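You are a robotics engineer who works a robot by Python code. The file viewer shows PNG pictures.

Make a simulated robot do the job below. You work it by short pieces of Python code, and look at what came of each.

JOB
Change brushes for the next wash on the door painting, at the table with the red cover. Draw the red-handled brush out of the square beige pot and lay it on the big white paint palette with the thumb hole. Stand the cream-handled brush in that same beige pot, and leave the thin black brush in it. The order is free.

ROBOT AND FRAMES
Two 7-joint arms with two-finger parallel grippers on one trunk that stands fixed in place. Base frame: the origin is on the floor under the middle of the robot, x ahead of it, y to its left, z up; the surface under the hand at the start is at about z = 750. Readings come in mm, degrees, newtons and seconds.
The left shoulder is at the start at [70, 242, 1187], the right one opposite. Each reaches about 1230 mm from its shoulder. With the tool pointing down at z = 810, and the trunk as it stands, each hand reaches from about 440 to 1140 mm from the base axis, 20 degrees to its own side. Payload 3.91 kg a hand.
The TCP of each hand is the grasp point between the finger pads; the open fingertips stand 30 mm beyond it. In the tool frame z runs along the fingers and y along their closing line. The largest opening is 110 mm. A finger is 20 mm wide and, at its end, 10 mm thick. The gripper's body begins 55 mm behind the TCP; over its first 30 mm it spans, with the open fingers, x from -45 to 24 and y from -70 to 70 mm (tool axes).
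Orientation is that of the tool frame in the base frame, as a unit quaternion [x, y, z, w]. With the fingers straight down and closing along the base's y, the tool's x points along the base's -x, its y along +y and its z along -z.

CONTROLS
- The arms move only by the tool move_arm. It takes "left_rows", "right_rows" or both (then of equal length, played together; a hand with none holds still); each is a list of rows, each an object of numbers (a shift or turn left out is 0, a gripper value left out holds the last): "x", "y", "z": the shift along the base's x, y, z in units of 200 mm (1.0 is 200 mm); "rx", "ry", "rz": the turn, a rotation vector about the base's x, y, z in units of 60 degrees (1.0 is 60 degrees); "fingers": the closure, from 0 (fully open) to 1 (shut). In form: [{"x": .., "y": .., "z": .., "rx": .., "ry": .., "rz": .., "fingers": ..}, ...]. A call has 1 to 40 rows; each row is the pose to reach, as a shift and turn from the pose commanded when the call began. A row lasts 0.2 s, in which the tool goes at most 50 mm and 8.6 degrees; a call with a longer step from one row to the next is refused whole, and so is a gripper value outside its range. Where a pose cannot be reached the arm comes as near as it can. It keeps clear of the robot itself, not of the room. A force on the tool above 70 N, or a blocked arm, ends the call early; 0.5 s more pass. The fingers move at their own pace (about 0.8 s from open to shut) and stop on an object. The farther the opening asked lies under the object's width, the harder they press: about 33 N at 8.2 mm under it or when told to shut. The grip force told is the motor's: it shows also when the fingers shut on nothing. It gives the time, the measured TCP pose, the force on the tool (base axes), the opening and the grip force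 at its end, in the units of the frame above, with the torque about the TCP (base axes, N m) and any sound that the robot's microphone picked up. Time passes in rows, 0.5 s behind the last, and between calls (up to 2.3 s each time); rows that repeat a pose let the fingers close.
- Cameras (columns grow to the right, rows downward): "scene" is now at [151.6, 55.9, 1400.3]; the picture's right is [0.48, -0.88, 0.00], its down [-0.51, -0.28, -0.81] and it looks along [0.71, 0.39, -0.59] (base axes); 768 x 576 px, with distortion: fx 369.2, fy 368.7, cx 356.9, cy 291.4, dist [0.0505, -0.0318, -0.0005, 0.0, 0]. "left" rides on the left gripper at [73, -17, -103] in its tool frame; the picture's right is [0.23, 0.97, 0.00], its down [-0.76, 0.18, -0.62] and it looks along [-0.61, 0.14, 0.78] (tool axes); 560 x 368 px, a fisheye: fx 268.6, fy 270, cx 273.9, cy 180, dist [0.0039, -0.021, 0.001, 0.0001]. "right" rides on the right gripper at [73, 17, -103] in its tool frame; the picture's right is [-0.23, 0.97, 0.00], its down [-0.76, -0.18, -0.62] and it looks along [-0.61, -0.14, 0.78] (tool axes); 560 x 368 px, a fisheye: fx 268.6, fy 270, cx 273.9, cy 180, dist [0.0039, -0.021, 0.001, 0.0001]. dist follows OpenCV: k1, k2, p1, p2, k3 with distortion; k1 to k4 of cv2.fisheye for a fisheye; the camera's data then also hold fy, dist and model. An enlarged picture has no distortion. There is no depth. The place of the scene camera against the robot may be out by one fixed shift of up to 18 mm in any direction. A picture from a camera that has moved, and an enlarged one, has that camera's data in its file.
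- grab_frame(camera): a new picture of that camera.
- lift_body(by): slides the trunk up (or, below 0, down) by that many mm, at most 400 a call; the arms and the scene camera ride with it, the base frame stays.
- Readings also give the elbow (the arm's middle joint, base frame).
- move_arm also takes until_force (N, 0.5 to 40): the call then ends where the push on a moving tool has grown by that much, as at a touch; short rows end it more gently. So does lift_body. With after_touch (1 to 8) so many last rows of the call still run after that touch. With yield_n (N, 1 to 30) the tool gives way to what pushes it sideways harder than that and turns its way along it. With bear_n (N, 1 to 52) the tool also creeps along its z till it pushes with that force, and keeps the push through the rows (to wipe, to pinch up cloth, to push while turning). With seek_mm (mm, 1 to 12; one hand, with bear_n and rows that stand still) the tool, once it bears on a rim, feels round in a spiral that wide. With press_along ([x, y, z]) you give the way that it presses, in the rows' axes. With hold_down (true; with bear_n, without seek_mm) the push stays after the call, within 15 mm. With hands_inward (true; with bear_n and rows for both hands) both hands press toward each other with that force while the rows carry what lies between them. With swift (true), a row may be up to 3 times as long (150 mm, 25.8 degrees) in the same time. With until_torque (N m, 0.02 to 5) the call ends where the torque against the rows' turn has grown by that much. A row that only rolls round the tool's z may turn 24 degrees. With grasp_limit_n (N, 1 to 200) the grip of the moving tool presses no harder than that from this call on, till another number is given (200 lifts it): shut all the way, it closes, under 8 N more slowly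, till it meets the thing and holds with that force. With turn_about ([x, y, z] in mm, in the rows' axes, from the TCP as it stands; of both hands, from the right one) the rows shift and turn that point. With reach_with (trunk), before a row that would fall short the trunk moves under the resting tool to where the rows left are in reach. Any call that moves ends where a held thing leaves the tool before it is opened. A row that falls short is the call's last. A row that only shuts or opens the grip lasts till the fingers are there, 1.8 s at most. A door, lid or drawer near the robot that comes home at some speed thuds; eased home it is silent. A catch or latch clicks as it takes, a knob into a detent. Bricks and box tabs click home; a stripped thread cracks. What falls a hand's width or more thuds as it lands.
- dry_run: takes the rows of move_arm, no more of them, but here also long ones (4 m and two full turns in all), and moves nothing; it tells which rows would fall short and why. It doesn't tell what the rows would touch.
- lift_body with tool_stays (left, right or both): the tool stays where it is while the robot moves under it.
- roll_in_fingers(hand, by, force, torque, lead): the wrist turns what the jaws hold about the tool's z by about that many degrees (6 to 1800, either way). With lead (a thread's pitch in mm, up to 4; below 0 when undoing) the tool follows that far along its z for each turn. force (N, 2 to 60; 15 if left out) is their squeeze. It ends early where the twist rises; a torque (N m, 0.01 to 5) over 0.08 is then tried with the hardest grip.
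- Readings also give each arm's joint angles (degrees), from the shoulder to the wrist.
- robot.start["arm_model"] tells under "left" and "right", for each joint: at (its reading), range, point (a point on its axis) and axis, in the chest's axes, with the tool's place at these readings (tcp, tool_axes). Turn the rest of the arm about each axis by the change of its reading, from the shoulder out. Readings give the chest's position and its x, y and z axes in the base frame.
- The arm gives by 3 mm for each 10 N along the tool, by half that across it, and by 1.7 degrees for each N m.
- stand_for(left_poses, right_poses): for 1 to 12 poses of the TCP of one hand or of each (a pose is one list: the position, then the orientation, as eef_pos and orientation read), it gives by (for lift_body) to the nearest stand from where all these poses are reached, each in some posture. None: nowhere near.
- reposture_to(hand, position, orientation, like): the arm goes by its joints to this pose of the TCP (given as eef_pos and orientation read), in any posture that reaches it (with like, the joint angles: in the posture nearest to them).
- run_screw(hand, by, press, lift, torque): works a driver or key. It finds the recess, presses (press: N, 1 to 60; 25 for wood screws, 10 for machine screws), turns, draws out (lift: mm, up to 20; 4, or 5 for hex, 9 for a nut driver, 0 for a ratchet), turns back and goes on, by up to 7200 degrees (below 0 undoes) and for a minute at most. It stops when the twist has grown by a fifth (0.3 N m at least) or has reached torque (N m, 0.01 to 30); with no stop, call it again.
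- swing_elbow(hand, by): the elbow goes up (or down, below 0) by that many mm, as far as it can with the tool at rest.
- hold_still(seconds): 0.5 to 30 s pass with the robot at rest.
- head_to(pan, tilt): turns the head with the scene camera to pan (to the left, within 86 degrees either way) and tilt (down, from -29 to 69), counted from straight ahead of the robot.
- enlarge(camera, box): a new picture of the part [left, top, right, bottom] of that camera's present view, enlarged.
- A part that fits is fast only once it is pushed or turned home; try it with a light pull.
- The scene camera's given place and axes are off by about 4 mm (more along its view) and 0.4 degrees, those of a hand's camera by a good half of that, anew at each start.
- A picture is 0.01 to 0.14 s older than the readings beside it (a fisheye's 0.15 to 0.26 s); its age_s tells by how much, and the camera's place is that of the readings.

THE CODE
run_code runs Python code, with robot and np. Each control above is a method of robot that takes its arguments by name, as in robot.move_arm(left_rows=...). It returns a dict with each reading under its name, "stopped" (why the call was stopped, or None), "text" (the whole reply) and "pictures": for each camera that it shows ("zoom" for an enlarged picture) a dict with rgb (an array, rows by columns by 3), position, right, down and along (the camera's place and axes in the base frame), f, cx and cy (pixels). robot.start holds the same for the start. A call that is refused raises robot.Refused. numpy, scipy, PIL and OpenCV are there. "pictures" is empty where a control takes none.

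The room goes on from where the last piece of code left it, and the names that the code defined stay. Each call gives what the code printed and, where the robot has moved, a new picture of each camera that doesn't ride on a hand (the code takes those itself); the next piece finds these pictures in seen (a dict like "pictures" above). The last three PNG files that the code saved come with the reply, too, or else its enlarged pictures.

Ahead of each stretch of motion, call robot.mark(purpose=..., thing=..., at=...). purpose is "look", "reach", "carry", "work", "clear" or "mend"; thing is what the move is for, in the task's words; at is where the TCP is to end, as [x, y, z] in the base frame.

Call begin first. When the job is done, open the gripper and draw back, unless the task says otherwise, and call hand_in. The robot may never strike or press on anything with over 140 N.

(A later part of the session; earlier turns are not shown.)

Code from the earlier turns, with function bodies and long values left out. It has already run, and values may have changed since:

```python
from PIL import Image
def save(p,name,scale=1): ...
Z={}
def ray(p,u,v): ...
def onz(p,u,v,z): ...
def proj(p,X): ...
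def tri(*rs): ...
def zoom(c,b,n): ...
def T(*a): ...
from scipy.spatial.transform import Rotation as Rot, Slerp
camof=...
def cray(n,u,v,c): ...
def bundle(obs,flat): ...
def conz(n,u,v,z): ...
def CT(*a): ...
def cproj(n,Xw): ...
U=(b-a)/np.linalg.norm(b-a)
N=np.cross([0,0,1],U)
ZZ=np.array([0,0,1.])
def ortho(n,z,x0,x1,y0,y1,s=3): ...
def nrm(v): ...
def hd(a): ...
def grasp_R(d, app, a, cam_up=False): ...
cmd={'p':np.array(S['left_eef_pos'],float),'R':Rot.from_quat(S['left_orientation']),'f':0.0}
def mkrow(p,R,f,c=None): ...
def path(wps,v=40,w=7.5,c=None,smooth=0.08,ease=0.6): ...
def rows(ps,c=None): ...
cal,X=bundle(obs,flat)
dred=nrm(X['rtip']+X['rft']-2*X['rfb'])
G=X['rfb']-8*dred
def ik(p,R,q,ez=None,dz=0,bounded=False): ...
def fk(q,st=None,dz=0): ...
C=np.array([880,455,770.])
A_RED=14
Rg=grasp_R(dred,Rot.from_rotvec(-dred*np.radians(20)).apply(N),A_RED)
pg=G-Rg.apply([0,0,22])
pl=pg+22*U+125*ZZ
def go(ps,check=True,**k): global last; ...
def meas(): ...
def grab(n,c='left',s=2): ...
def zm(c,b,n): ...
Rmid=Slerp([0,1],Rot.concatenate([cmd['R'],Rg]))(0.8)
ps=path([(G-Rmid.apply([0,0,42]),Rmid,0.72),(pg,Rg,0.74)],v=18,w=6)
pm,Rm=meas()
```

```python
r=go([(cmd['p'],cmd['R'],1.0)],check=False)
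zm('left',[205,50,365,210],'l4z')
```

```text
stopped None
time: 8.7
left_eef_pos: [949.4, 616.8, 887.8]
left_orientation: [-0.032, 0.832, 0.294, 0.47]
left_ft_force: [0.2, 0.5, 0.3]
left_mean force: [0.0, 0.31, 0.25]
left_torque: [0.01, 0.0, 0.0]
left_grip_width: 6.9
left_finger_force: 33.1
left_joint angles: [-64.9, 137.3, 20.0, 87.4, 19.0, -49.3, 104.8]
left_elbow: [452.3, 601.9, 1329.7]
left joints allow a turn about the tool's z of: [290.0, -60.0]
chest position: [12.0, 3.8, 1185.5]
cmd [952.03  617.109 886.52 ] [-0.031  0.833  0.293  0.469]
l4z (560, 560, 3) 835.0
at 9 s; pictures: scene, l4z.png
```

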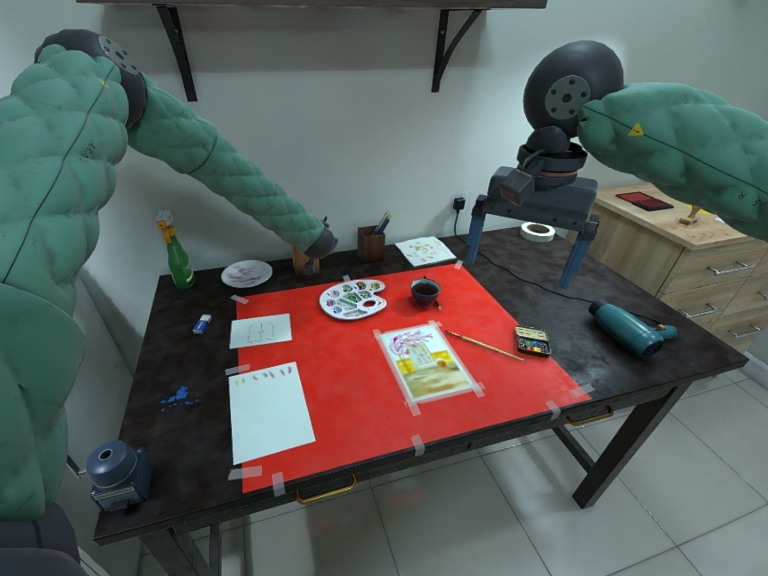

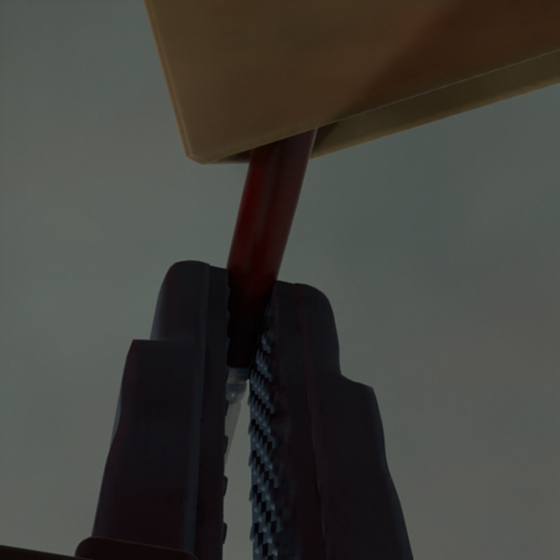

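```python
d_t=Rg.inv().apply(dred);g_t=np.array([0,0,23.])
foot_t=g_t-140*d_t;tip_t=g_t+60*d_t
YAW=163
Rp=grasp_R(hd(YAW),-ZZ,A_RED);Gp=np.array([847,464,771.]);pp=Gp-Rp.apply(g_t)
pl=cmd['p']+22*U+130*ZZ
sl=Slerp([0,1],Rot.concatenate([cmd['R'],Rp]))
mid=0.5*(pl+pp)+[0,0,55]
ps=path([(pl,cmd['R'],1),(mid,sl(0.5),1),(pp+[0,0,35],Rp,1)],v=28,w=7.8,smooth=0.05)
np.set_printoptions(precision=0)
un=lambda v:np.array([v@U,v@N,v[2]])
for p,R,f in ps:print(un(p),'foot',un(p+R.apply(foot_t)),'tip',un(p+R.apply(tip_t)),'cam',un(p+R.apply([73,-17,-103])))
print('brown pot',un(conz('pot',666,411,752)))
np.set_printoptions(precision=3)
print(robot.dry_run(left_rows=rows(ps+[(pp-[0,0,5],Rp,1)]))['text'])
```

```text
[ 224. 1113.  900.] foot [ 158. 1131.  769.] tip [ 257. 1135.  943.] cam [181. 996. 874.]
[ 228. 1113.  924.] foot [ 163. 1131.  794.] tip [ 261. 1135.  968.] cam [185. 996. 898.]
[ 233. 1113.  951.] foot [ 167. 1131.  821.] tip [ 266. 1135.  994.] cam [190. 996. 925.]
[ 237. 1113.  978.] foot [ 172. 1131.  848.] tip [ 270. 1135. 1021.] cam [194. 996. 952.]
[ 241. 1112. 1004.] foot [ 176. 1130.  873.] tip [ 275. 1134. 1047.] cam [199. 995. 977.]
[ 244. 1108. 1013.] foot [ 184. 1119.  879.] tip [ 274. 1132. 1057.] cam [210. 988. 987.]
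[ 244. 1099. 1008.] foot [ 194. 1101.  870.] tip [ 268. 1129. 1054.] cam [224. 976. 985.]
[ 245. 1091. 1003.] foot [ 205. 1083.  862.] tip [ 262. 1124. 1049.] cam [239. 965. 984.]
[ 245. 1083.  998.] foot [ 218. 1066.  854.] tip [ 255. 1118. 1044.] cam [253. 956. 983.]
[ 246. 1074.  993.] foot [ 232. 1050.  848.] tip [ 248. 1112. 1038.] cam [268. 949. 984.]
[ 246. 1066.  988.] foot [ 246. 1035.  844.] tip [ 241. 1106. 1031.] cam [281. 943. 985.]
[ 246. 1057.  983.] foot [ 261. 1023.  840.] tip [ 235. 1098. 1024.] cam [294. 939. 988.]
[ 247. 1049.  977.] foot [ 276. 1011.  838.] tip [ 228. 1089. 1016.] cam [305. 937. 991.]
[ 247. 1041.  972.] foot [ 291. 1002.  837.] tip [ 221. 1080. 1008.] cam [315. 935. 995.]
[ 248. 1032.  967.] foot [306. 994. 837.] tip [ 215. 1070.  999.] cam [324. 935. 999.]
[ 248. 1024.  962.] foot [320. 987. 838.] tip [ 210. 1059.  989.] cam [ 331.  936. 1003.]
[ 249. 1015.  953.] foot [333. 982. 837.] tip [ 205. 1047.  976.] cam [ 336.  938. 1004.]
[ 249. 1007.  941.] foot [345. 979. 833.] tip [ 201. 1035.  959.] cam [ 340.  941. 1001.]
[250. 999. 929.] foot [356. 977. 830.] tip [ 197. 1022.  942.] cam [341. 944. 999.]
[250. 990. 917.] foot [366. 977. 827.] tip [ 195. 1008.  926.] cam [341. 948. 995.]
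[250. 982. 905.] foot [374. 977. 825.] tip [193. 994. 909.] cam [339. 952. 992.]
[251. 973. 893.] foot [380. 979. 822.] tip [192. 980. 892.] cam [335. 955. 987.]
[251. 965. 881.] foot [384. 982. 820.] tip [193. 966. 875.] cam [329. 959. 982.]
[252. 957. 869.] foot [387. 985. 818.] tip [194. 951. 859.] cam [321. 962. 976.]
[252. 948. 857.] foot [387. 989. 815.] tip [196. 936. 843.] cam [312. 964. 968.]
[253. 940. 845.] foot [386. 993. 812.] tip [200. 922. 827.] cam [302. 965. 960.]
[253. 932. 834.] foot [383. 996. 808.] tip [203. 909. 813.] cam [291. 965. 951.]
[253. 928. 828.] foot [381. 998. 806.] tip [206. 902. 806.] cam [285. 965. 946.]
brown pot [ 370. 1131.  752.]
every row is in reach
at 9 s; pictures: scene
```

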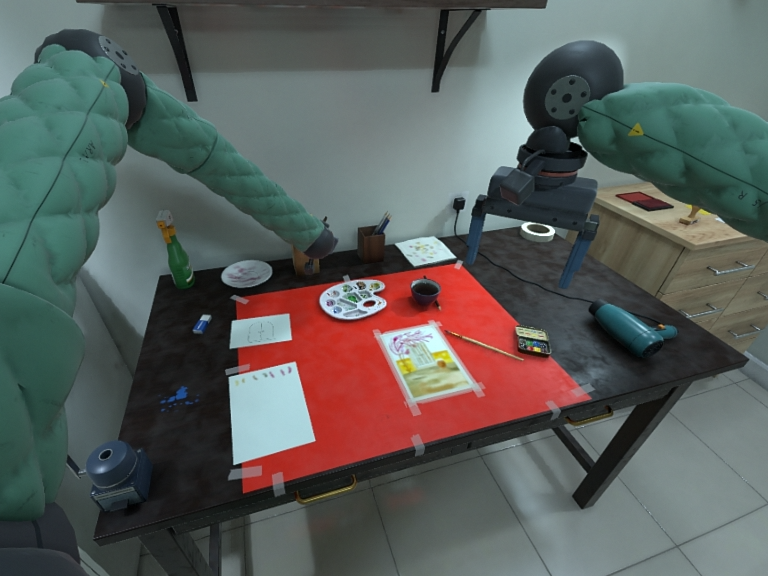

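```python
pl=cmd['p']+22*U+138*ZZ
mid=0.5*(pl+pp)+[0,0,50]
ps=path([(pl,cmd['R'],1),(mid,sl(0.5),1),(pp+[0,0,25],Rp,1)],v=28,w=7.8,smooth=0.05)
robot.mark(purpose='carry',thing='red-handled brush',at=[float(v) for v in pp])
r=go(ps)
grab('L5');zm('scene',[280,215,410,335],'s5');zm('right',[420,82,492,172],'r5')
pm,Rm=meas()
for q in (foot_t,tip_t,g_t):
    w=pm+Rm.apply(q);print(w,cproj('s5',w),cproj('r5',w))
```

```text
stopped None
time: 15.0
left_eef_pos: [840.5, 465.5, 817.6]
left_orientation: [0.982, -0.149, 0.117, 0.027]
left_ft_force: [-0.5, -0.7, -0.5]
left_torque: [0.01, 0.0, 0.0]
left_grip_width: 6.8
left_finger_force: 33.0
left_joint angles: [-57.6, 146.8, 8.6, 92.0, 139.6, -22.1, 173.0]
left_elbow: [474.7, 535.3, 1401.1]
left joints allow a turn about the tool's z of: [360.0, 0.0]
chest position: [12.2, 3.3, 1185.7]
cmd [841.679 465.627 818.317] [-0.982  0.147 -0.121 -0.018]
s5 (576, 768, 3) 1773.1
r5 (560, 560, 3) 1035.0
[979.198 421.649 794.647] [[551.379 286.193]] [[158.598 516.769]]
[788.337 481.408 795.527] [[299.781 424.679]] [[419.381 132.936]]
[845.595 463.48  795.263] [[381.205 379.861]] [[326.683 269.374]]
at 15 s; pictures: scene, L5.png, s5.png, r5.png
```

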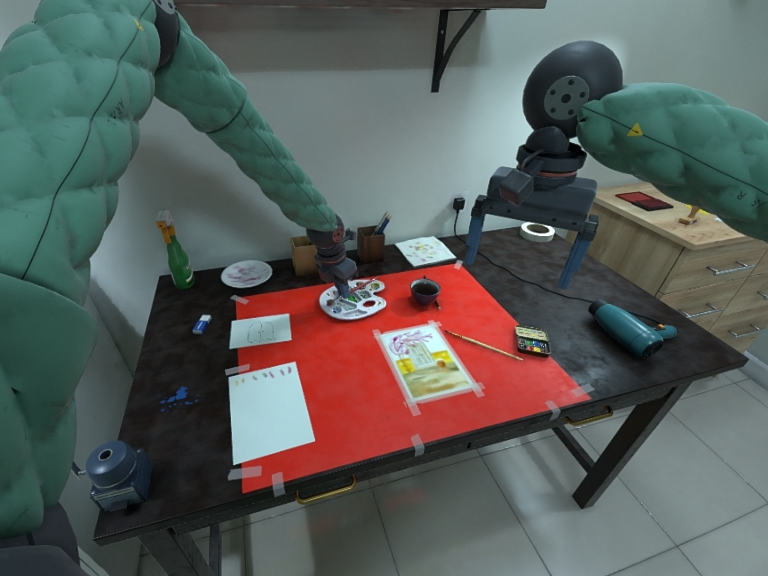

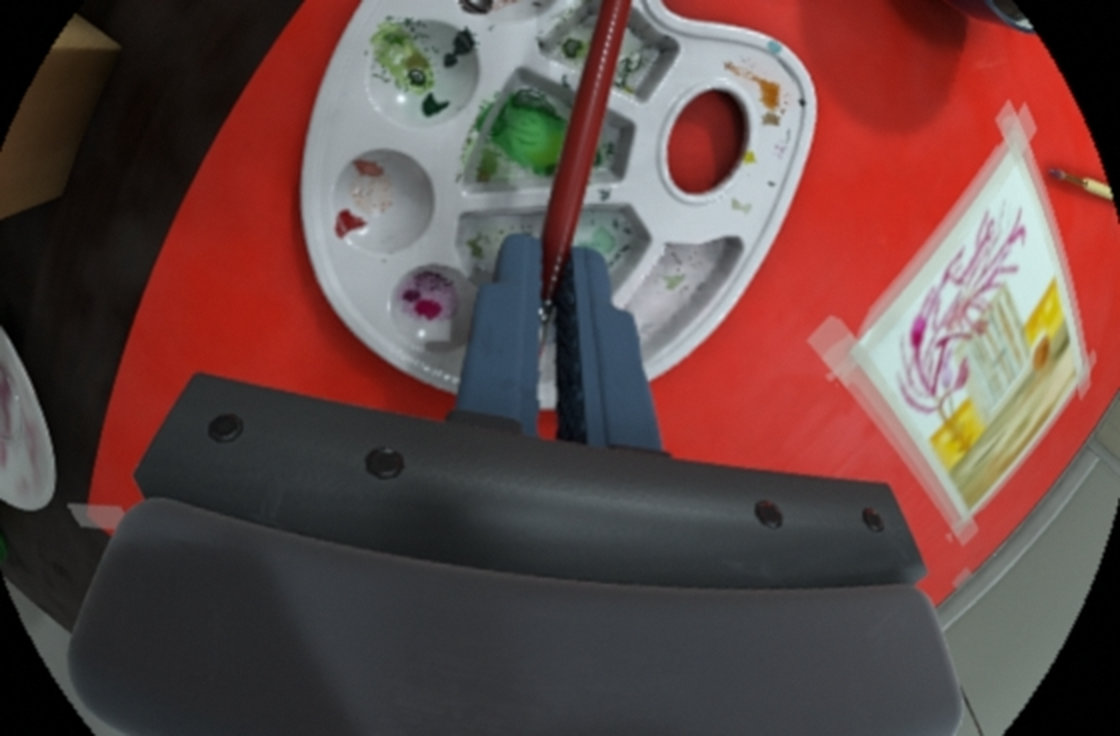

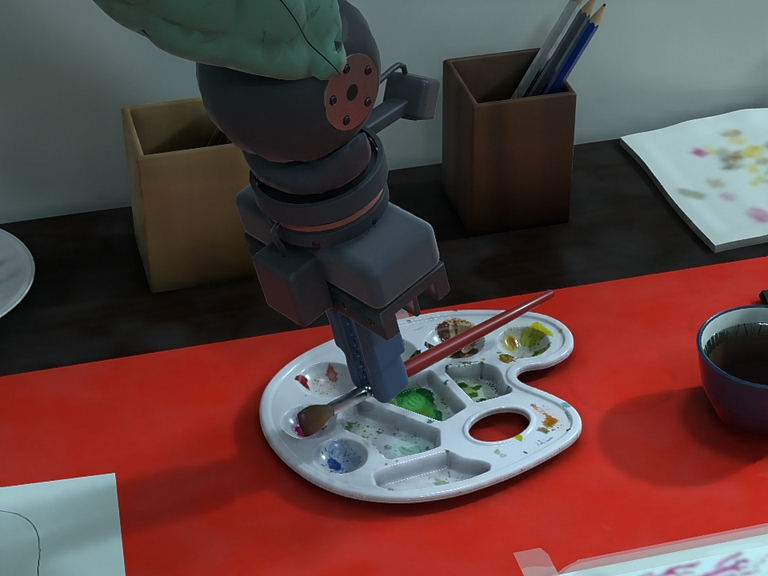

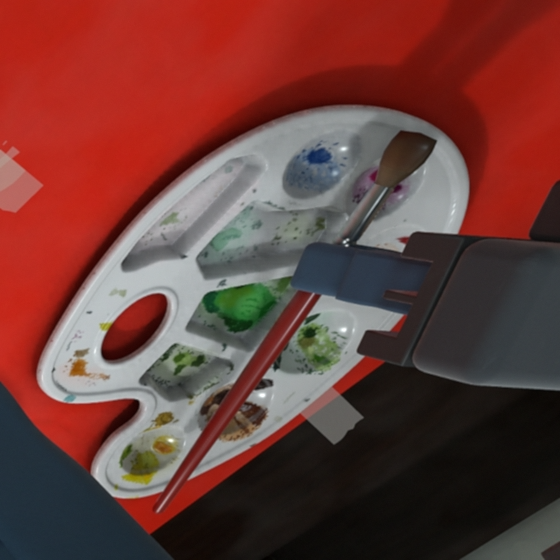

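```python
p0=cmd['p'].copy()
Rq=Rot.from_euler('z',-1.5,degrees=True)*cmd['R']
ps=[(p0+[0,0,-dz],Rq,1) for dz in (5,10,15,19,22,25,27)]
r=go(ps,until_force=2.0)
zm('scene',[305,250,405,335],'s6');zm('right',[420,82,492,172],'r6');grab('L6')
```

```text
stopped stopped in row 7 (left hand): the force on the tool changed by as much as was asked; the commanded pose now lies on the row's line, as far along as the tool got
time: 17.1
left_eef_pos: [840.5, 464.3, 794.0]
left_orientation: [0.98, -0.159, 0.117, 0.025]
left_ft_force: [0.0, -0.2, 0.3]
left_torque: [0.03, 0.0, 0.02]
left_grip_width: 6.8
left_finger_force: 33.3
left_joint angles: [-60.0, 147.4, 8.8, 91.3, 138.8, -20.4, 172.8]
left_elbow: [486.6, 530.8, 1385.8]
left joints allow a turn about the tool's z of: [360.0, 0.0]
chest position: [12.3, 1.4, 1187.3]
stopped in row 7 (left hand): the force on the tool changed by as much as was asked; the commanded pose now lies on the row's line, as far along as the tool got
cmd [840.5 464.3 794. ] [ 0.98  -0.159  0.117  0.025]
s6 (576, 768, 3) 2500.1
r6 (560, 560, 3) 1035.0
at 17 s; pictures: scene, s6.png, r6.png, L6.png
```

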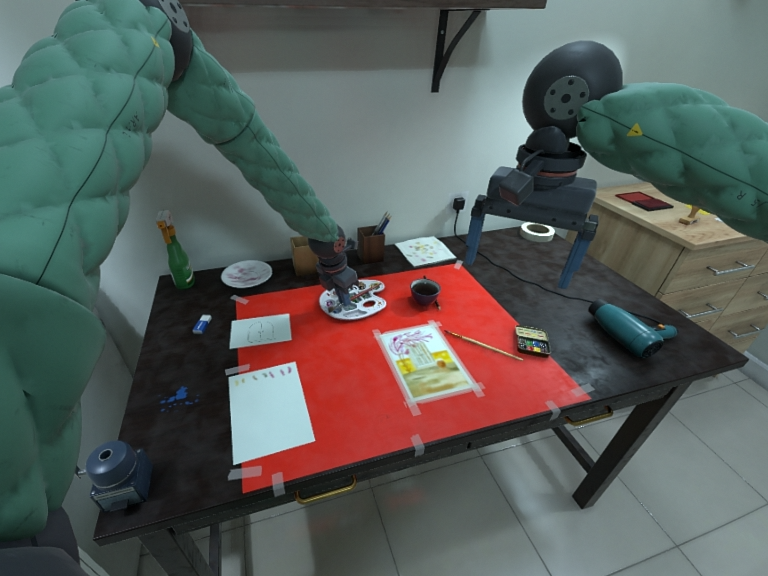

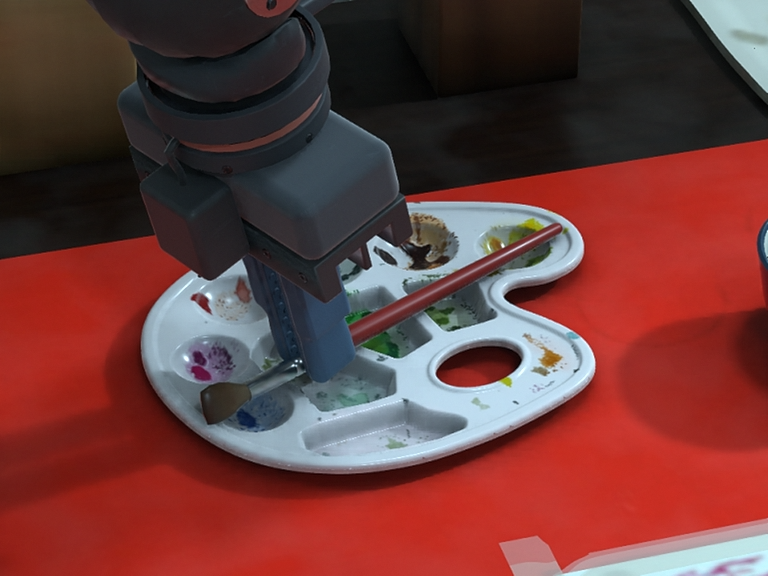

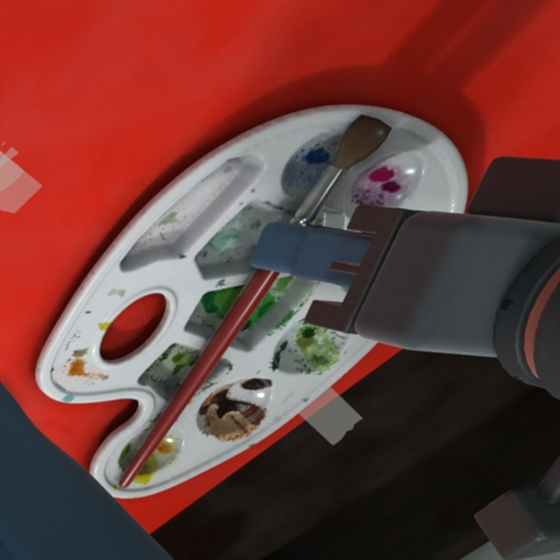

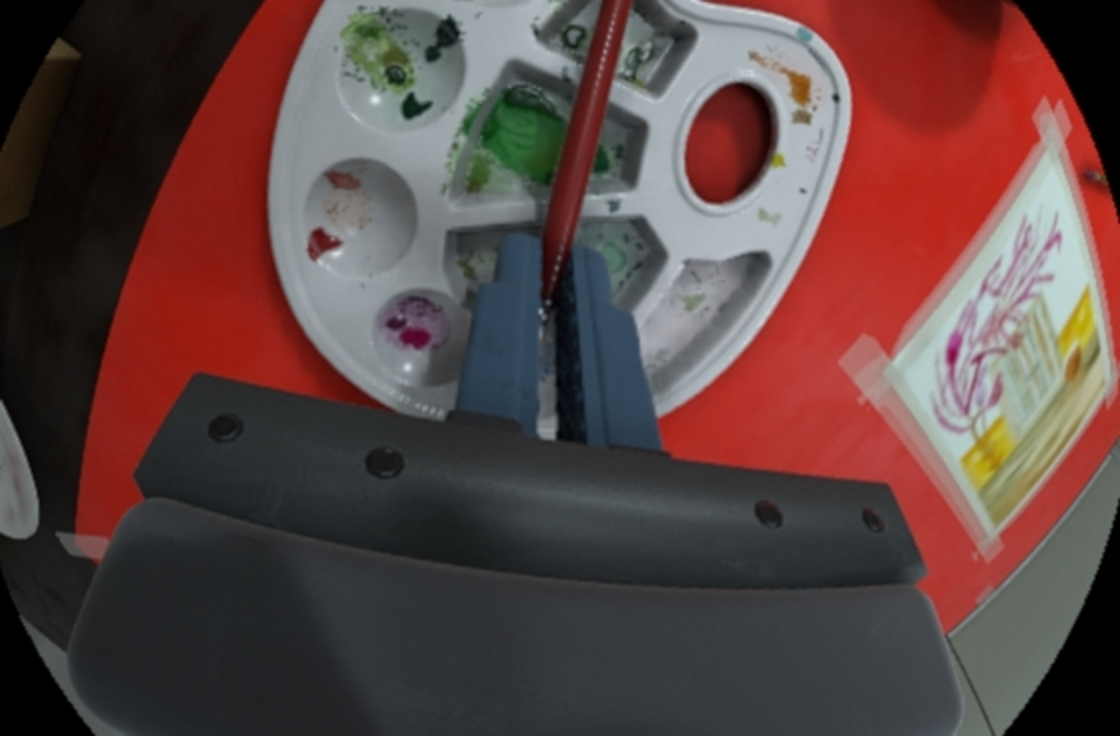

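```python
cmd['f']=1.0
np.set_printoptions(precision=0)
ce=conz('rbr',45,287,755);cf=conz('rbr',368,237,755);ct=conz('rbr',479,218,755)
ce2=conz('brush',601,385,755);cf2=conz('brush',213,240,755)
print(ce,cf,ct,ce2,cf2)
dc=nrm(cf+cf2-ce-ce2);Gc=0.5*(cf+cf2)-12*dc
A_C=10
Rc=grasp_R(dc,-ZZ,A_C);pc=Gc-Rc.apply([0,0,28]);pcpre=pc+[0,0,110]
print(Gc,pc,np.degrees(np.arctan2(dc[1],dc[0])))
QB={}
for ez in (1300,1250,1200,1150,1100):
    q,e,pts=ik(pcpre,Rc,np.array([85,35,-80,85,110,-70,130.]),ez,bounded=True);QB[ez]=q;print(ez,q,round(e,1),pts[3])
qn=np.array(last['left_joint angles'])
def dev(qa,qb,pr=False):
    P_=[fk(qa+(qb-qa)*t) for t in np.linspace(0,1,13)]
    T_=np.array([a[0] for a in P_]);a,b=T_[0],T_[-1];d=nrm(b-a)
    s=np.clip((T_-a)@d,0,np.linalg.norm(b-a));dv=np.linalg.norm(T_-a-np.outer(s,d),axis=1)
    if pr:
        for x in P_:print('tcp',x[0],'elbow',x[2][3],'wrist',x[2][5])
    return round(dv.max()),round(T_[:,2].min()-min(a[2],b[2])),round(np.linalg.norm(np.diff(T_,axis=0),axis=1).sum())
for pA in ([840,465,900],[750,550,950],[680,600,950],[620,600,950],[580,620,950],[560,560,950]):
    qa,e,pts=ik(np.array(pA,float),grasp_R(hd(120),-ZZ,10),qn,1300,bounded=True)
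    print(pA,qa,round(e),[dev(qa,QB[z]) for z in QB])
np.set_printoptions(precision=3)
```

```text
[873.  -0. 755.] [880. 145. 755.] [882. 193. 755.] [871.  -1. 755.] [878. 145. 755.]
[879. 133. 755.] [879. 138. 783.] 87.17627027209339
1300 [ 106.   30. -126.   87.  116.  -57.  131.] 0.0 [ 545.  481. 1300.]
1250 [ 100.   33. -115.   87.  107.  -63.  134.] 0.0 [ 541.  506. 1250.]
1200 [  93.   35. -104.   87.  100.  -70.  136.] 0.0 [ 536.  520. 1200.]
1150 [ 86.  36. -94.  87.  94. -76. 137.] 0.0 [ 530.  527. 1150.]
1100 [ 78.  36. -83.  87.  87. -82. 137.] 0.0 [ 524.  526. 1100.]
[840, 465, 900] [-66. 126.  44.  90. 112. -57. 143.] 0 [(390, -199, 1301), (392, -184, 1281), (392, -175, 1272), (392, -169, 1269), (396, -165, 1271)]
[750, 550, 950] [-54. 112.  39.  99. 108. -63. 141.] 0 [(231, -175, 1017), (229, -164, 994), (230, -155, 987), (232, -148, 988), (235, -146, 995)]
[680, 600, 950] [-36. 106.  21. 104. 106. -64. 137.] 0 [(200, -158, 854), (192, -150, 830), (185, -143, 819), (180, -138, 817), (179, -134, 820)]
[620, 600, 950] [-14. 103.  -0. 111. 104. -64. 139.] 0 [(165, -131, 733), (158, -123, 709), (154, -117, 698), (150, -112, 693), (148, -109, 693)]
[580, 620, 950] [  7. 103. -21. 114. 104. -64. 137.] 0 [(140, -111, 691), (134, -103, 672), (131, -97, 663), (128, -92, 659), (127, -88, 657)]
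[560, 560, 950] [  6. 103. -20. 121. 100. -64. 145.] 0 [(129, -100, 647), (123, -93, 628), (121, -87, 619), (120, -81, 616), (120, -77, 616)]
at 17 s; pictures: none, as the robot has not moved
```

```python
np.set_printoptions(precision=0)
out=[]
RA=grasp_R(hd(115),-ZZ,10)
for x in (560,620,680,740):
  for y in (460,540,620):
    for z in (1000,1060,1120):
        pA=np.array([x,y,z],float);row=[]
        for ez in (1290,1370):
            qa,e,pts=ik(pA,RA,np.array([-20,110,5,105,110,-65,140.]),ez,bounded=True)
            row.append(dev(qa,QB[1200]))
        out.append((round(np.linalg.norm(pA-cmd['p'])+row[0][2]),pA,row,qa))
out.sort(key=lambda t:t[0])
for o in out:
    if o[2][0][1]>-70 and o[2][0][0]<210:print(o)
print('bottle',conz('S0',186,286,752),'sharpener',conz('S0',125,495,752))
np.set_printoptions(precision=3)
```

```text
(955, array([ 560.,  460., 1000.]), [(132, -65, 607), (151, -74, 647)], array([-11., 111.,   0., 128., 105., -60., 151.]))
(958, array([ 560.,  540., 1000.]), [(113, -55, 602), (143, -76, 657)], array([  1., 110., -14., 122., 109., -61., 139.]))
(1001, array([ 560.,  460., 1060.]), [(134, -39, 614), (152, -45, 647)], array([ -5., 110.,   2., 127., 110., -67., 150.]))
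(1005, array([ 560.,  540., 1060.]), [(111, -29, 611), (143, -47, 662)], array([  8., 110., -13., 122., 112., -68., 139.]))
(1029, array([ 560.,  620., 1000.]), [(110, -52, 648), (148, -84, 703)], array([  9., 111., -24., 116., 112., -62., 129.]))
(1045, array([ 620.,  540., 1060.]), [(163, -62, 691), (178, -69, 724)], array([-10., 110.,   4., 115., 113., -68., 139.]))
(1070, array([ 560.,  540., 1120.]), [(116, -13, 633), (148, -26, 681)], array([ 11., 110.,  -9., 120., 115., -75., 139.]))
(1073, array([ 560.,  460., 1120.]), [(145, -22, 643), (159, -25, 665)], array([ -1., 109.,   6., 126., 114., -74., 150.]))
(1074, array([ 560.,  620., 1060.]), [(108, -25, 657), (147, -54, 710)], array([ 15., 111., -22., 115., 114., -69., 129.]))
(1075, array([ 620.,  460., 1060.]), [(188, -67, 729), (190, -65, 729)], array([-21., 111.,  17., 120., 110., -67., 149.]))
(1083, array([ 620.,  620., 1060.]), [(154, -60, 704), (179, -76, 757)], array([ -3., 110.,  -5., 109., 115., -69., 129.]))
(1123, array([ 620.,  540., 1120.]), [(178, -42, 722), (187, -46, 742)], array([ -7., 110.,   8., 114., 115., -75., 139.]))
(1134, array([ 560.,  620., 1120.]), [(111, -9, 677), (151, -31, 729)], array([ 18., 111., -19., 114., 116., -76., 130.]))
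(1153, array([ 620.,  620., 1120.]), [(164, -39, 730), (186, -54, 775)], array([ -0., 110.,  -2., 107., 116., -76., 129.]))
(1157, array([ 620.,  460., 1120.]), [(209, -47, 763), (203, -44, 747)], array([-18., 110.,  22., 119., 113., -74., 149.]))
bottle [701. 927. 752.] sharpener [236. 530. 752.]
at 17 s; pictures: none, as the robot has not moved
```

```python
pA=np.array([560,540,1070.])
p0,R0=cmd['p'].copy(),cmd['R']
c2=dict(p=p0,R=R0,f=0.80)
ps=[(p0,R0,0.80),(p0+[0,0,4],R0,0.80)]+path([(p0+[-3,2,45],R0,0.78),(pA,RA,0.70)],v=42,c=c2,smooth=0.09)
robot.mark(purpose='clear',thing='red-handled brush',at=[float(v) for v in pA])
r=go(ps)
zm('scene',[305,260,405,335],'s7');zm('right',[420,82,492,172],'r7');zm('scene',[275,205,345,285],'s7p')
```

```text
stopped None
time: 20.6
left_eef_pos: [560.8, 538.9, 1070.9]
left_orientation: [0.839, -0.536, 0.078, 0.044]
left_ft_force: [0.9, 1.2, -0.1]
left_torque: [0.0, 0.02, 0.03]
left_grip_width: 31.9
left_finger_force: 0.2
left_joint angles: [-1.1, 127.2, -15.1, 121.8, 125.8, -51.6, 129.6]
left_elbow: [114.0, 677.0, 1504.3]
left joints allow a turn about the tool's z of: [310.0, -60.0]
chest position: [8.3, 2.7, 1184.7]
cmd [ 560.  540. 1070.] [ 0.84  -0.535  0.074  0.047]
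s7 (576, 768, 3) 2833.3
r7 (560, 560, 3) 1035.0
s7p (576, 768, 3) 2663.7
at 21 s; pictures: scene, s7.png, r7.png, s7p.png
```

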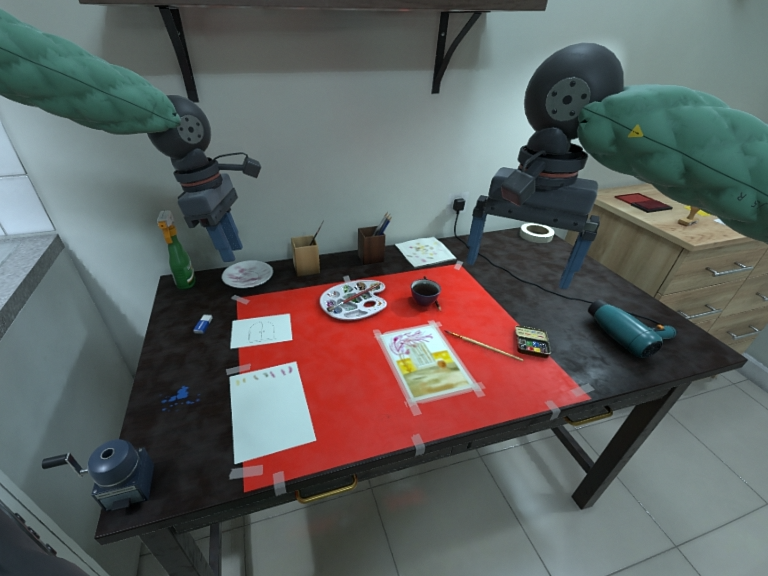

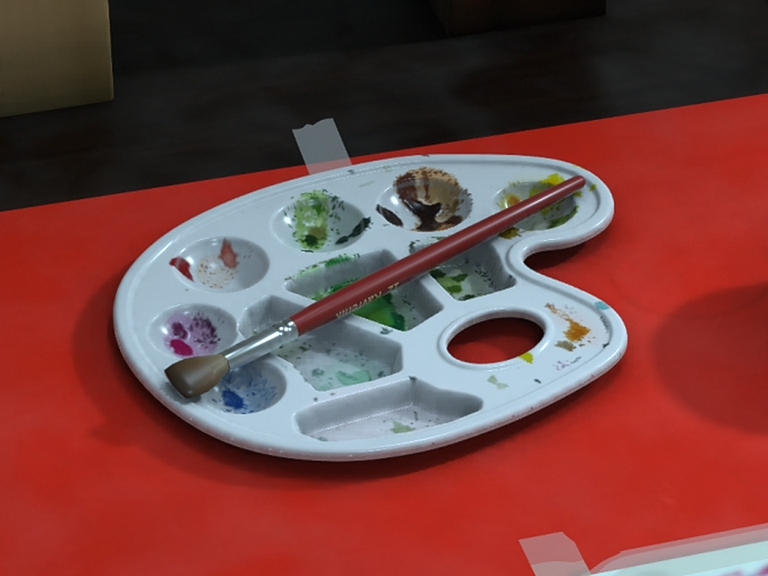

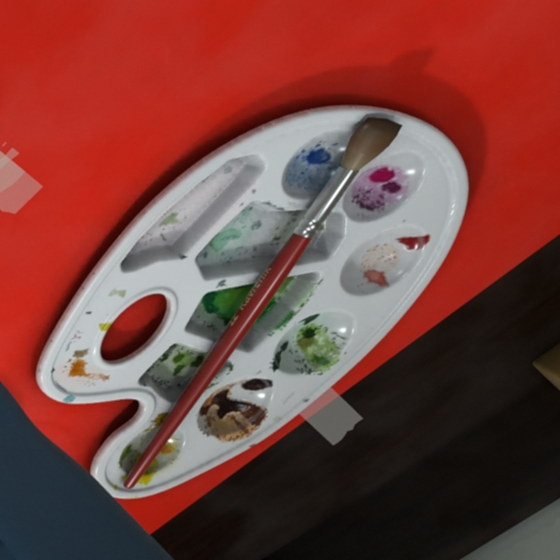

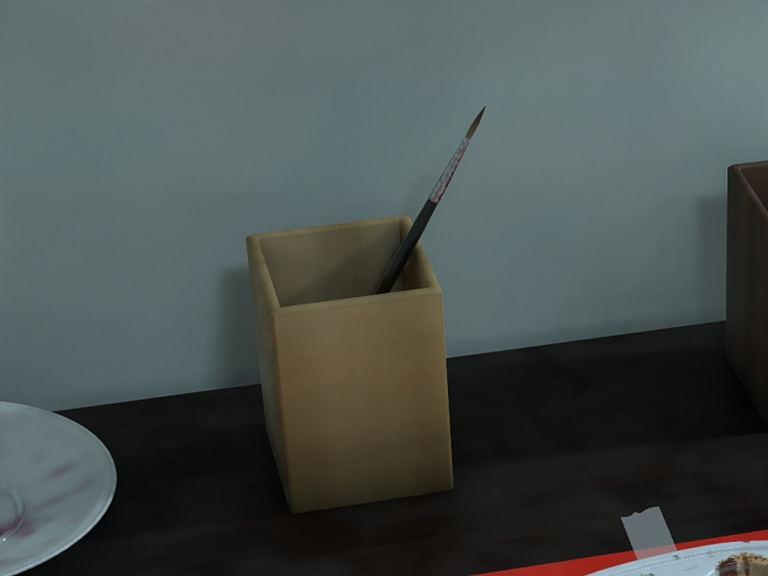

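```python
np.set_printoptions(precision=0)
qn=np.array(last['left_joint angles'])
for dpre in ([0,0,110],[-30,20,110],[-60,50,120]):
  for ez in (1420,1380,1340,1300,1250,1200,1150,1100):
    q,e,pts=ik(pc+dpre,Rc,QB[1200],ez,bounded=True);print(dpre,ez,q,round(e,1),dev(qn,q))
dev(qn,QB[1200],True)
np.set_printoptions(precision=3)
```

```text
[0, 0, 110] 1420 [ 117.   19. -147.   86.  139.  -45.  120.] 2.2 (199, -113, 856)
[0, 0, 110] 1380 [ 116.   21. -144.   86.  136.  -46.  121.] 0.0 (199, -110, 847)
[0, 0, 110] 1340 [ 111.   26. -135.   86.  125.  -52.  127.] 0.0 (197, -100, 818)
[0, 0, 110] 1300 [ 106.   29. -126.   86.  116.  -57.  131.] 0.0 (196, -91, 801)
[0, 0, 110] 1250 [ 100.   33. -116.   86.  108.  -63.  134.] 0.0 (197, -83, 790)
[0, 0, 110] 1200 [  93.   35. -105.   86.  101.  -70.  136.] 0.0 (196, -75, 785)
[0, 0, 110] 1150 [ 86.  36. -94.  86.  94. -76. 136.] 0.0 (195, -69, 781)
[0, 0, 110] 1100 [ 79.  36. -83.  86.  88. -82. 136.] 0.0 (194, -64, 776)
[-30, 20, 110] 1420 [ 118.   23. -147.   91.  135.  -44.  122.] 1.5 (185, -98, 811)
[-30, 20, 110] 1380 [ 116.   25. -143.   91.  130.  -46.  125.] 0.0 (185, -93, 794)
[-30, 20, 110] 1340 [ 112.   30. -134.   91.  120.  -52.  130.] 0.0 (184, -85, 768)
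[-30, 20, 110] 1300 [ 107.   33. -126.   91.  113.  -57.  133.] 0.0 (182, -78, 752)
[-30, 20, 110] 1250 [ 100.   36. -115.   91.  106.  -63.  136.] 0.0 (183, -71, 742)
[-30, 20, 110] 1200 [  93.   39. -105.   91.   99.  -70.  137.] 0.0 (183, -64, 736)
[-30, 20, 110] 1150 [ 86.  39. -94.  91.  93. -76. 138.] 0.0 (182, -58, 732)
[-30, 20, 110] 1100 [ 78.  39. -83.  91.  88. -82. 138.] 0.0 (180, -55, 727)
[-60, 50, 120] 1420 [ 121.   27. -147.   97.  131.  -44.  124.] 0.8 (173, -89, 760)
[-60, 50, 120] 1380 [ 117.   31. -141.   96.  124.  -48.  128.] 0.0 (172, -83, 736)
[-60, 50, 120] 1340 [ 113.   35. -133.   96.  116.  -53.  132.] 0.0 (171, -76, 711)
[-60, 50, 120] 1300 [ 108.   38. -125.   96.  110.  -58.  135.] 0.0 (169, -70, 696)
[-60, 50, 120] 1250 [ 101.   41. -114.   96.  103.  -65.  137.] 0.0 (169, -63, 686)
[-60, 50, 120] 1200 [  93.   43. -104.   96.   98.  -71.  138.] 0.0 (168, -56, 680)
[-60, 50, 120] 1150 [ 85.  44. -93.  96.  93. -77. 139.] 0.0 (166, -51, 674)
[-60, 50, 120] 1100 [ 77.  44. -81.  96.  87. -83. 139.] 0.0 (164, -48, 667)
tcp [ 560.  536. 1067.] elbow [ 111.  676. 1505.] wrist [ 535.  562. 1264.]
tcp [ 556.  583. 1046.] elbow [  74.  717. 1443.] wrist [ 521.  622. 1239.]
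tcp [ 558.  610. 1010.] elbow [  54.  749. 1372.] wrist [ 516.  664. 1198.]
tcp [570. 616. 966.] elbow [  54.  770. 1300.] wrist [ 524.  685. 1148.]
tcp [592. 601. 920.] elbow [  74.  780. 1230.] wrist [ 547.  684. 1096.]
tcp [624. 567. 879.] elbow [ 112.  780. 1168.] wrist [ 583.  661. 1049.]
tcp [663. 517. 847.] elbow [ 165.  769. 1120.] wrist [ 630.  619. 1013.]
tcp [704. 455. 827.] elbow [ 228.  749. 1087.] wrist [682. 560. 991.]
tcp [745. 386. 819.] elbow [ 297.  719. 1073.] wrist [734. 489. 986.]
tcp [783. 315. 823.] elbow [ 367.  680. 1079.] wrist [781. 410. 995.]
tcp [817. 248. 837.] elbow [ 433.  633. 1103.] wrist [ 820.  328. 1018.]
tcp [847. 188. 860.] elbow [ 489.  580. 1144.] wrist [ 849.  246. 1050.]
tcp [876. 138. 893.] elbow [ 532.  522. 1199.] wrist [ 869.  168. 1090.]
at 21 s; pictures: none, as the robot has not moved
```

```python
np.set_printoptions(precision=0)
pB=pc+[-40,30,175]
qB,e,pts=ik(pB,Rc,QB[1200],1200,bounded=True);dv=dev(qn,qB,True);print(qB,e,dv)
np.set_printoptions(precision=3)
assert dv[0]<200 and dv[1]>-75
robot.mark(purpose='reach',thing='cream-handled brush',at=[float(v) for v in pc])
try:
    r=robot.reposture_to(hand='left',position=[float(v) for v in pB],orientation=[float(v) for v in Rc.as_quat()],like=[float(v) for v in qB]);last=r
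    print(r['text']);cmd.update(p=pB.copy(),R=Rc)
    grab('L8')
    c=cproj('L8',Gc-30*dc)[0];zm('left',[c[0]-90,max(0,c[1]-95),c[0]+90,c[1]+85],'l8z')
except robot.Refused as ex: print('refused',ex)
```

```text
tcp [ 560.  536. 1067.] elbow [ 111.  676. 1505.] wrist [ 535.  562. 1264.]
tcp [ 554.  577. 1051.] elbow [  73.  715. 1447.] wrist [ 520.  615. 1245.]
tcp [ 554.  601. 1023.] elbow [  52.  745. 1382.] wrist [ 514.  652. 1212.]
tcp [562. 606. 988.] elbow [  50.  766. 1314.] wrist [ 520.  671. 1172.]
tcp [581. 594. 951.] elbow [  65.  778. 1248.] wrist [ 540.  671. 1130.]
tcp [609. 565. 919.] elbow [  98.  781. 1189.] wrist [ 572.  653. 1093.]
tcp [644. 522. 894.] elbow [ 145.  775. 1142.] wrist [ 614.  617. 1065.]
tcp [682. 467. 880.] elbow [ 203.  760. 1109.] wrist [ 661.  567. 1049.]
tcp [721. 406. 876.] elbow [ 267.  736. 1092.] wrist [ 709.  504. 1047.]
tcp [756. 342. 884.] elbow [ 334.  704. 1094.] wrist [ 753.  431. 1060.]
tcp [788. 279. 901.] elbow [ 398.  665. 1114.] wrist [ 789.  354. 1083.]
tcp [815. 220. 926.] elbow [ 455.  619. 1150.] wrist [ 816.  275. 1116.]
tcp [839. 168. 958.] elbow [ 500.  568. 1200.] wrist [ 833.  197. 1155.]
[ 92.  41. -97.  94.  98. -77. 139.] 9.889482787600755e-05 (165, -81, 695)
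Traceback (most recent call last):
  File "code26", line 6, in <module>
    assert dv[0]<200 and dv[1]>-75
           ^^^^^^^^^^^^^^^^^^^^^^^
AssertionError
at 21 s; pictures: none, as the robot has not moved
```

```python
robot.mark(purpose='reach',thing='cream-handled brush',at=[float(v) for v in pc])
for dpre,ez in (([-30,20,140],1200),([-60,50,130],1150),([-80,70,130],1150),([-110,90,130],1150),([-140,120,140],1150)):
    pB=pc+dpre
    qB,e,pts=ik(pB,Rc,QB[1200],ez,bounded=True);dv=dev(qn,qB);print(dpre,qB,dv,'lowest tcp',pB[2]+dv[1])
    if pB[2]+dv[1]<840: continue
    try:
        r=robot.reposture_to(hand='left',position=[float(v) for v in pB],orientation=[float(v) for v in Rc.as_quat()],like=[float(v) for v in qB]);last=r
        print(r['text']);cmd.update(p=pB.copy(),R=Rc)
        grab('L8')
        c=cproj('L8',Gc-30*dc)[0];zm('left',[max(0,c[0]-90),max(0,c[1]-95),c[0]+90,c[1]+85],'l8z')
        break
    except robot.Refused as ex: print('refused',ex)
```

```text
[-30, 20, 140] [  92.711   39.195 -100.995   91.722   98.68   -73.128  137.815] (177, -73, 725) lowest tcp 849.5746170843419
time: 27.9
left_eef_pos: [848.0, 157.3, 922.2]
left_orientation: [-0.686, 0.722, -0.058, -0.065]
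left_ft_force: [0.1, -0.3, 0.0]
left_torque: [-0.02, 0.03, 0.01]
left_grip_width: 31.9
left_finger_force: 0.0
left_joint angles: [90.4, 39.8, -97.5, 92.5, 96.4, -74.9, 138.6]
left_elbow: [506.7, 558.5, 1183.9]
right_eef_pos: [638.6, 64.0, 1142.0]
right_orientation: [0.0, 1.0, -0.001, -0.001]
right_ft_force: [-0.3, -0.3, -0.1]
right_torque: [0.01, 0.0, -0.02]
right_grip_width: 109.8
right_finger_force: 0.0
right_joint angles: [87.8, 21.7, -70.2, 111.1, -85.5, 108.5, -90.4]
right_elbow: [585.3, -411.0, 1178.0]
trunk travel left (down, up): [-632.0, 308.0]
chest position: [11.9, 2.7, 1185.6]
chest axes: [[0.9999, -0.0001, -0.0109], [0.0001, 1.0, -0.0016], [0.0109, 0.0016, 0.9999]]
head pan, tilt: [28.7, 35.5]
l8z (560, 560, 3) 658.9
at 28 s; pictures: scene, L8.png, l8z.png
```

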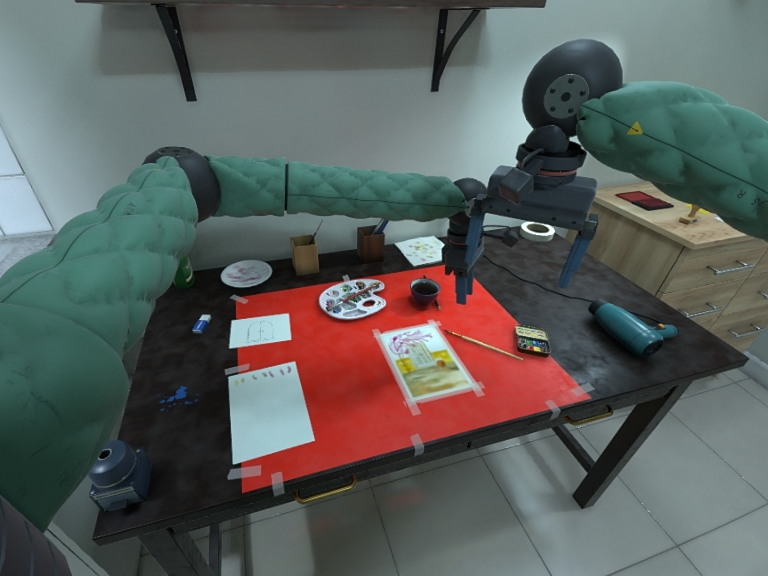

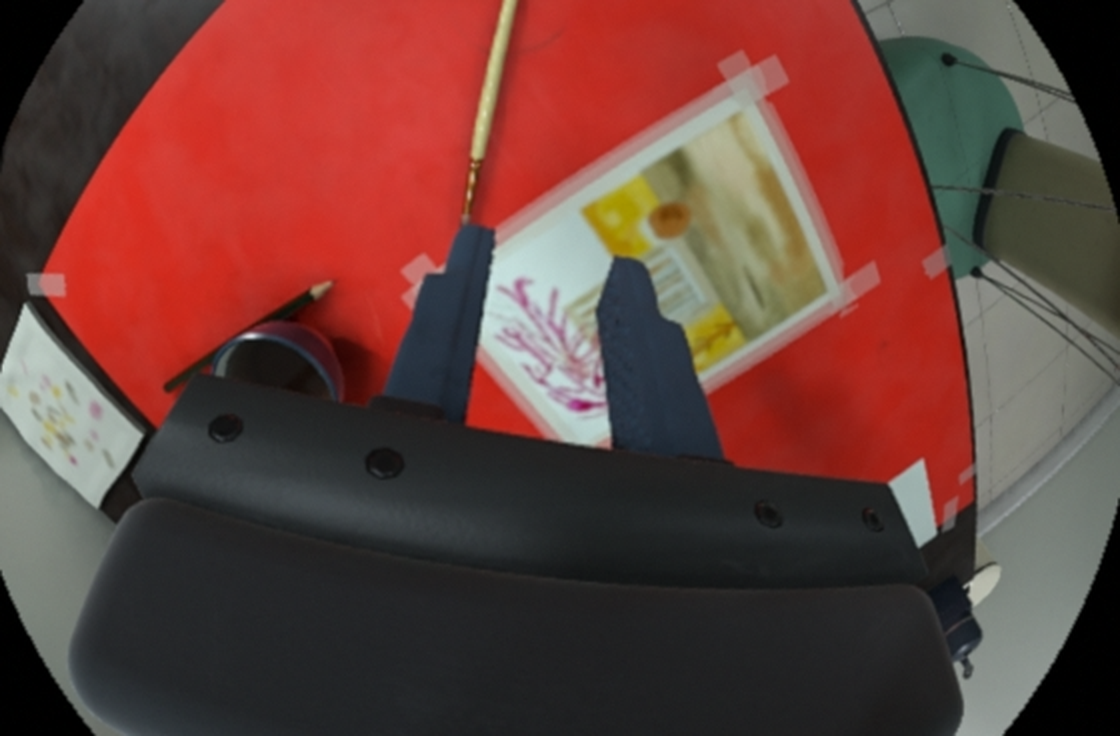

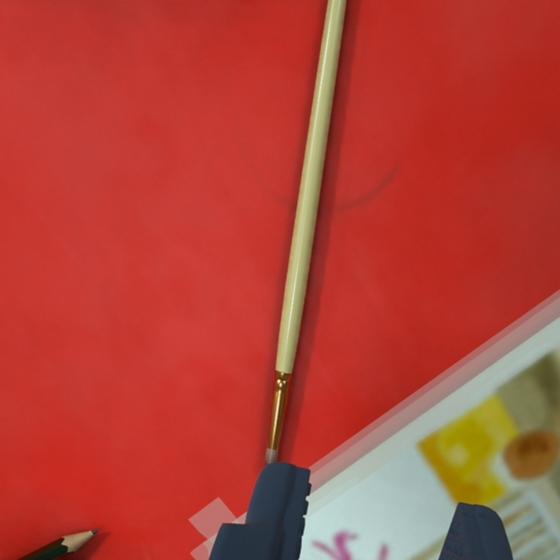

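```python
a=conz('l8z',284,373,755.5);b=conz('l8z',337,3,755.5);print(a,b,np.degrees(np.arctan2(*(a-b)[1::-1])))
print('ferr',CT(('brush',213,240),('rbr',368,237),('l8z',284,373)))
print('pencil',CT(('brush',78,75),('l8z',100,531)))
print('tape',CT(('brush',89,166),('l8z',216,497),('rbr',528,267)),CT(('brush',71,138),('l8z',244,524)))
dc=nrm(nrm(a-b)+dc);Gc=0.6*a+0.4*np.array([879,145,755.5])-13*dc
Rc=grasp_R(dc,-ZZ,A_C);pc=Gc-Rc.apply([0,0,28]);print(Gc,pc)
W=lambda u,n,z:u*U+n*N+z*ZZ
footP=W(174,1137,758);rimP=W(209,1126,851);dP=nrm(rimP-footP)
print('lean',np.degrees(np.arccos(dP[2])))
for h in (10,25,40):
    RP=grasp_R(dP,hd(h),A_C);pP=footP+133*dP-RP.apply([0,0,28])
    ps=[(pc,Rc,1)]+path([(pc+[0,0,70],Rc,1),(pP+[0,0,130],RP,1),(pP,RP,1)],c=dict(p=pc,R=Rc,f=1))
    print(h,len(ps),un(pP),'cam',un(pP+RP.apply([73,-17,-103])),'wrist',un(pP+RP.apply([0,0,-190])),np.degrees((RP*Rc.inv()).magnitude()),robot.dry_run(left_rows=rows(ps))['text'])
    print(ik(pP,RP,np.array([90,50,-100,85,40,-40,90.]),1180,bounded=True)[:2])
```

```text
[878.887 143.074 755.5  ] [874.499  29.444 755.5  ] 87.78842788412122
ferr (array([879.273, 144.21 , 754.701]), [0.7, 1.0, 1.1])
pencil (array([952.333, 223.451, 753.741]), [0.2, 0.2])
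tape (array([905.33 , 204.887, 752.99 ]), [5.0, 5.6, 10.3]) (array([888.229, 205.659, 771.983]), [2.7, 2.7])
[878.361 130.857 755.5  ] [878.575 135.714 783.075]
lean 21.52889986458548
10 24 [ 207.698 1098.577  888.975] cam [141.667 999.345 844.033] wrist [120.413 937.152 938.199] 120.60602309158881 every row is in reach
(array([  92.455,   64.99 , -119.7  ,   90.486,   -8.962,  -39.836,
         94.011]), np.float64(0.0009725367852933168))
25 23 [ 213.297 1095.757  886.534] cam [172.217 988.591 831.263] wrist [164.001 915.194 919.197] 116.09477029472954 every row is in reach
(array([  92.45 ,   60.454, -122.118,   90.324,   -6.449,  -57.587,
         97.773]), np.float64(0.0007379038838138021))
40 23 [ 219.416 1094.49   884.082] cam [204.55  986.117 818.802] wrist [211.64  905.326 900.101] 112.56865070424178 every row is in reach
(array([  92.418,   54.671, -124.793,   87.546,   -1.779,  -73.401,
        101.885]), np.float64(0.0006523612945901015))
at 28 s; pictures: scene
```

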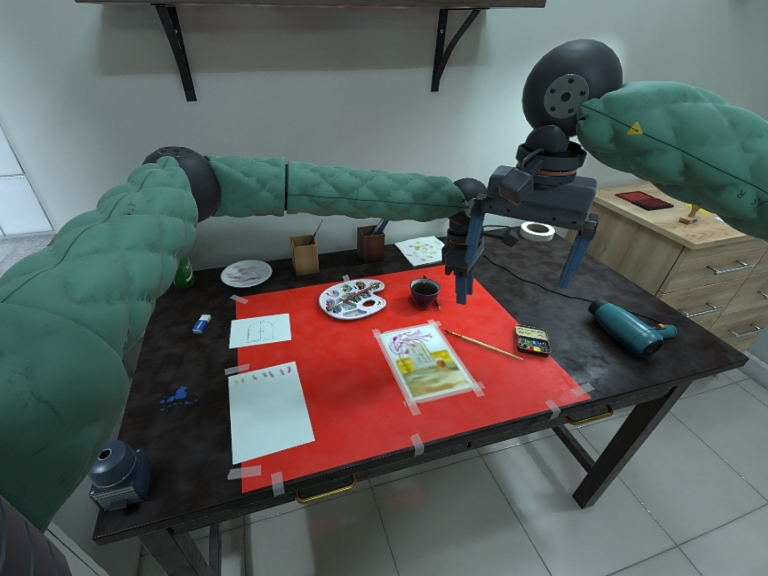

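```python
robot.mark(purpose='reach',thing='cream-handled brush',at=[float(v) for v in pc])
pcc=pc+[0.7,0,0]
r=go(path([(pcc+[0,0,45],Rc,0.72),(pcc+[0,0,8],Rc,0.75)],v=32))
pm,Rm=meas()
zm('left',[205,30,375,200],'l9z')
print(cproj('l9z',Gc+13*dc),Rm.inv().apply(Gc-pm))
p0=cmd['p'].copy()
r=go([(p0-[0,0,d],Rc,0.75) for d in (2.5,4.5,6,7.5,9,10.5,12,13.5,15)],until_force=2.5)
zm('left',[205,30,375,200],'l10z');zm('right',[290,115,370,175],'r10')
pm,Rm=meas();print(cproj('l10z',Gc+13*dc),Rm.inv().apply(Gc-pm))
```

```text
stopped None
time: 29.6
left_eef_pos: [878.4, 133.5, 790.7]
left_orientation: [-0.69, 0.719, -0.059, -0.063]
left_ft_force: [-0.5, 0.4, -0.8]
left_torque: [-0.03, -0.01, -0.02]
left_grip_width: 28.8
left_finger_force: 0.0
left_joint angles: [83.0, 33.9, -100.8, 83.2, 92.5, -67.3, 135.9]
left_elbow: [535.8, 513.6, 1123.8]
left joints allow a turn about the tool's z of: [300.0, -40.0]
chest position: [12.4, 2.3, 1185.5]
cmd [879.275 135.714 791.075] [-0.689  0.72  -0.06  -0.063]
l9z (560, 560, 3) 755.1
[[201.564 427.396]] [-3.449 -0.144 35.13 ]
stopped stopped in row 7 (left hand): the force on the tool changed by as much as was asked; the commanded pose now lies on the row's line, as far along as the tool got
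time: 31.5
left_eef_pos: [878.8, 134.6, 781.5]
left_orientation: [-0.69, 0.719, -0.059, -0.063]
left_ft_force: [-0.5, -0.1, -0.8]
left_torque: [0.0, -0.02, -0.02]
left_grip_width: 28.8
left_finger_force: 0.1
left_joint angles: [82.4, 33.8, -100.7, 82.9, 92.1, -66.9, 135.7]
left_elbow: [536.5, 512.9, 1115.2]
left joints allow a turn about the tool's z of: [300.0, -40.0]
chest position: [12.2, 2.4, 1185.5]
stopped in row 7 (left hand): the force on the tool changed by as much as was asked; the commanded pose now lies on the row's line, as far along as the tool got
cmd [878.8 134.6 781.5] [-0.69   0.719 -0.059 -0.063]
l10z (560, 560, 3) 755.1
r10 (560, 560, 3) 1740.9
[[204.932 441.887]] [-0.768  0.229 26.26 ]
at 31 s; pictures: scene, l9z.png, l10z.png, r10.png
```

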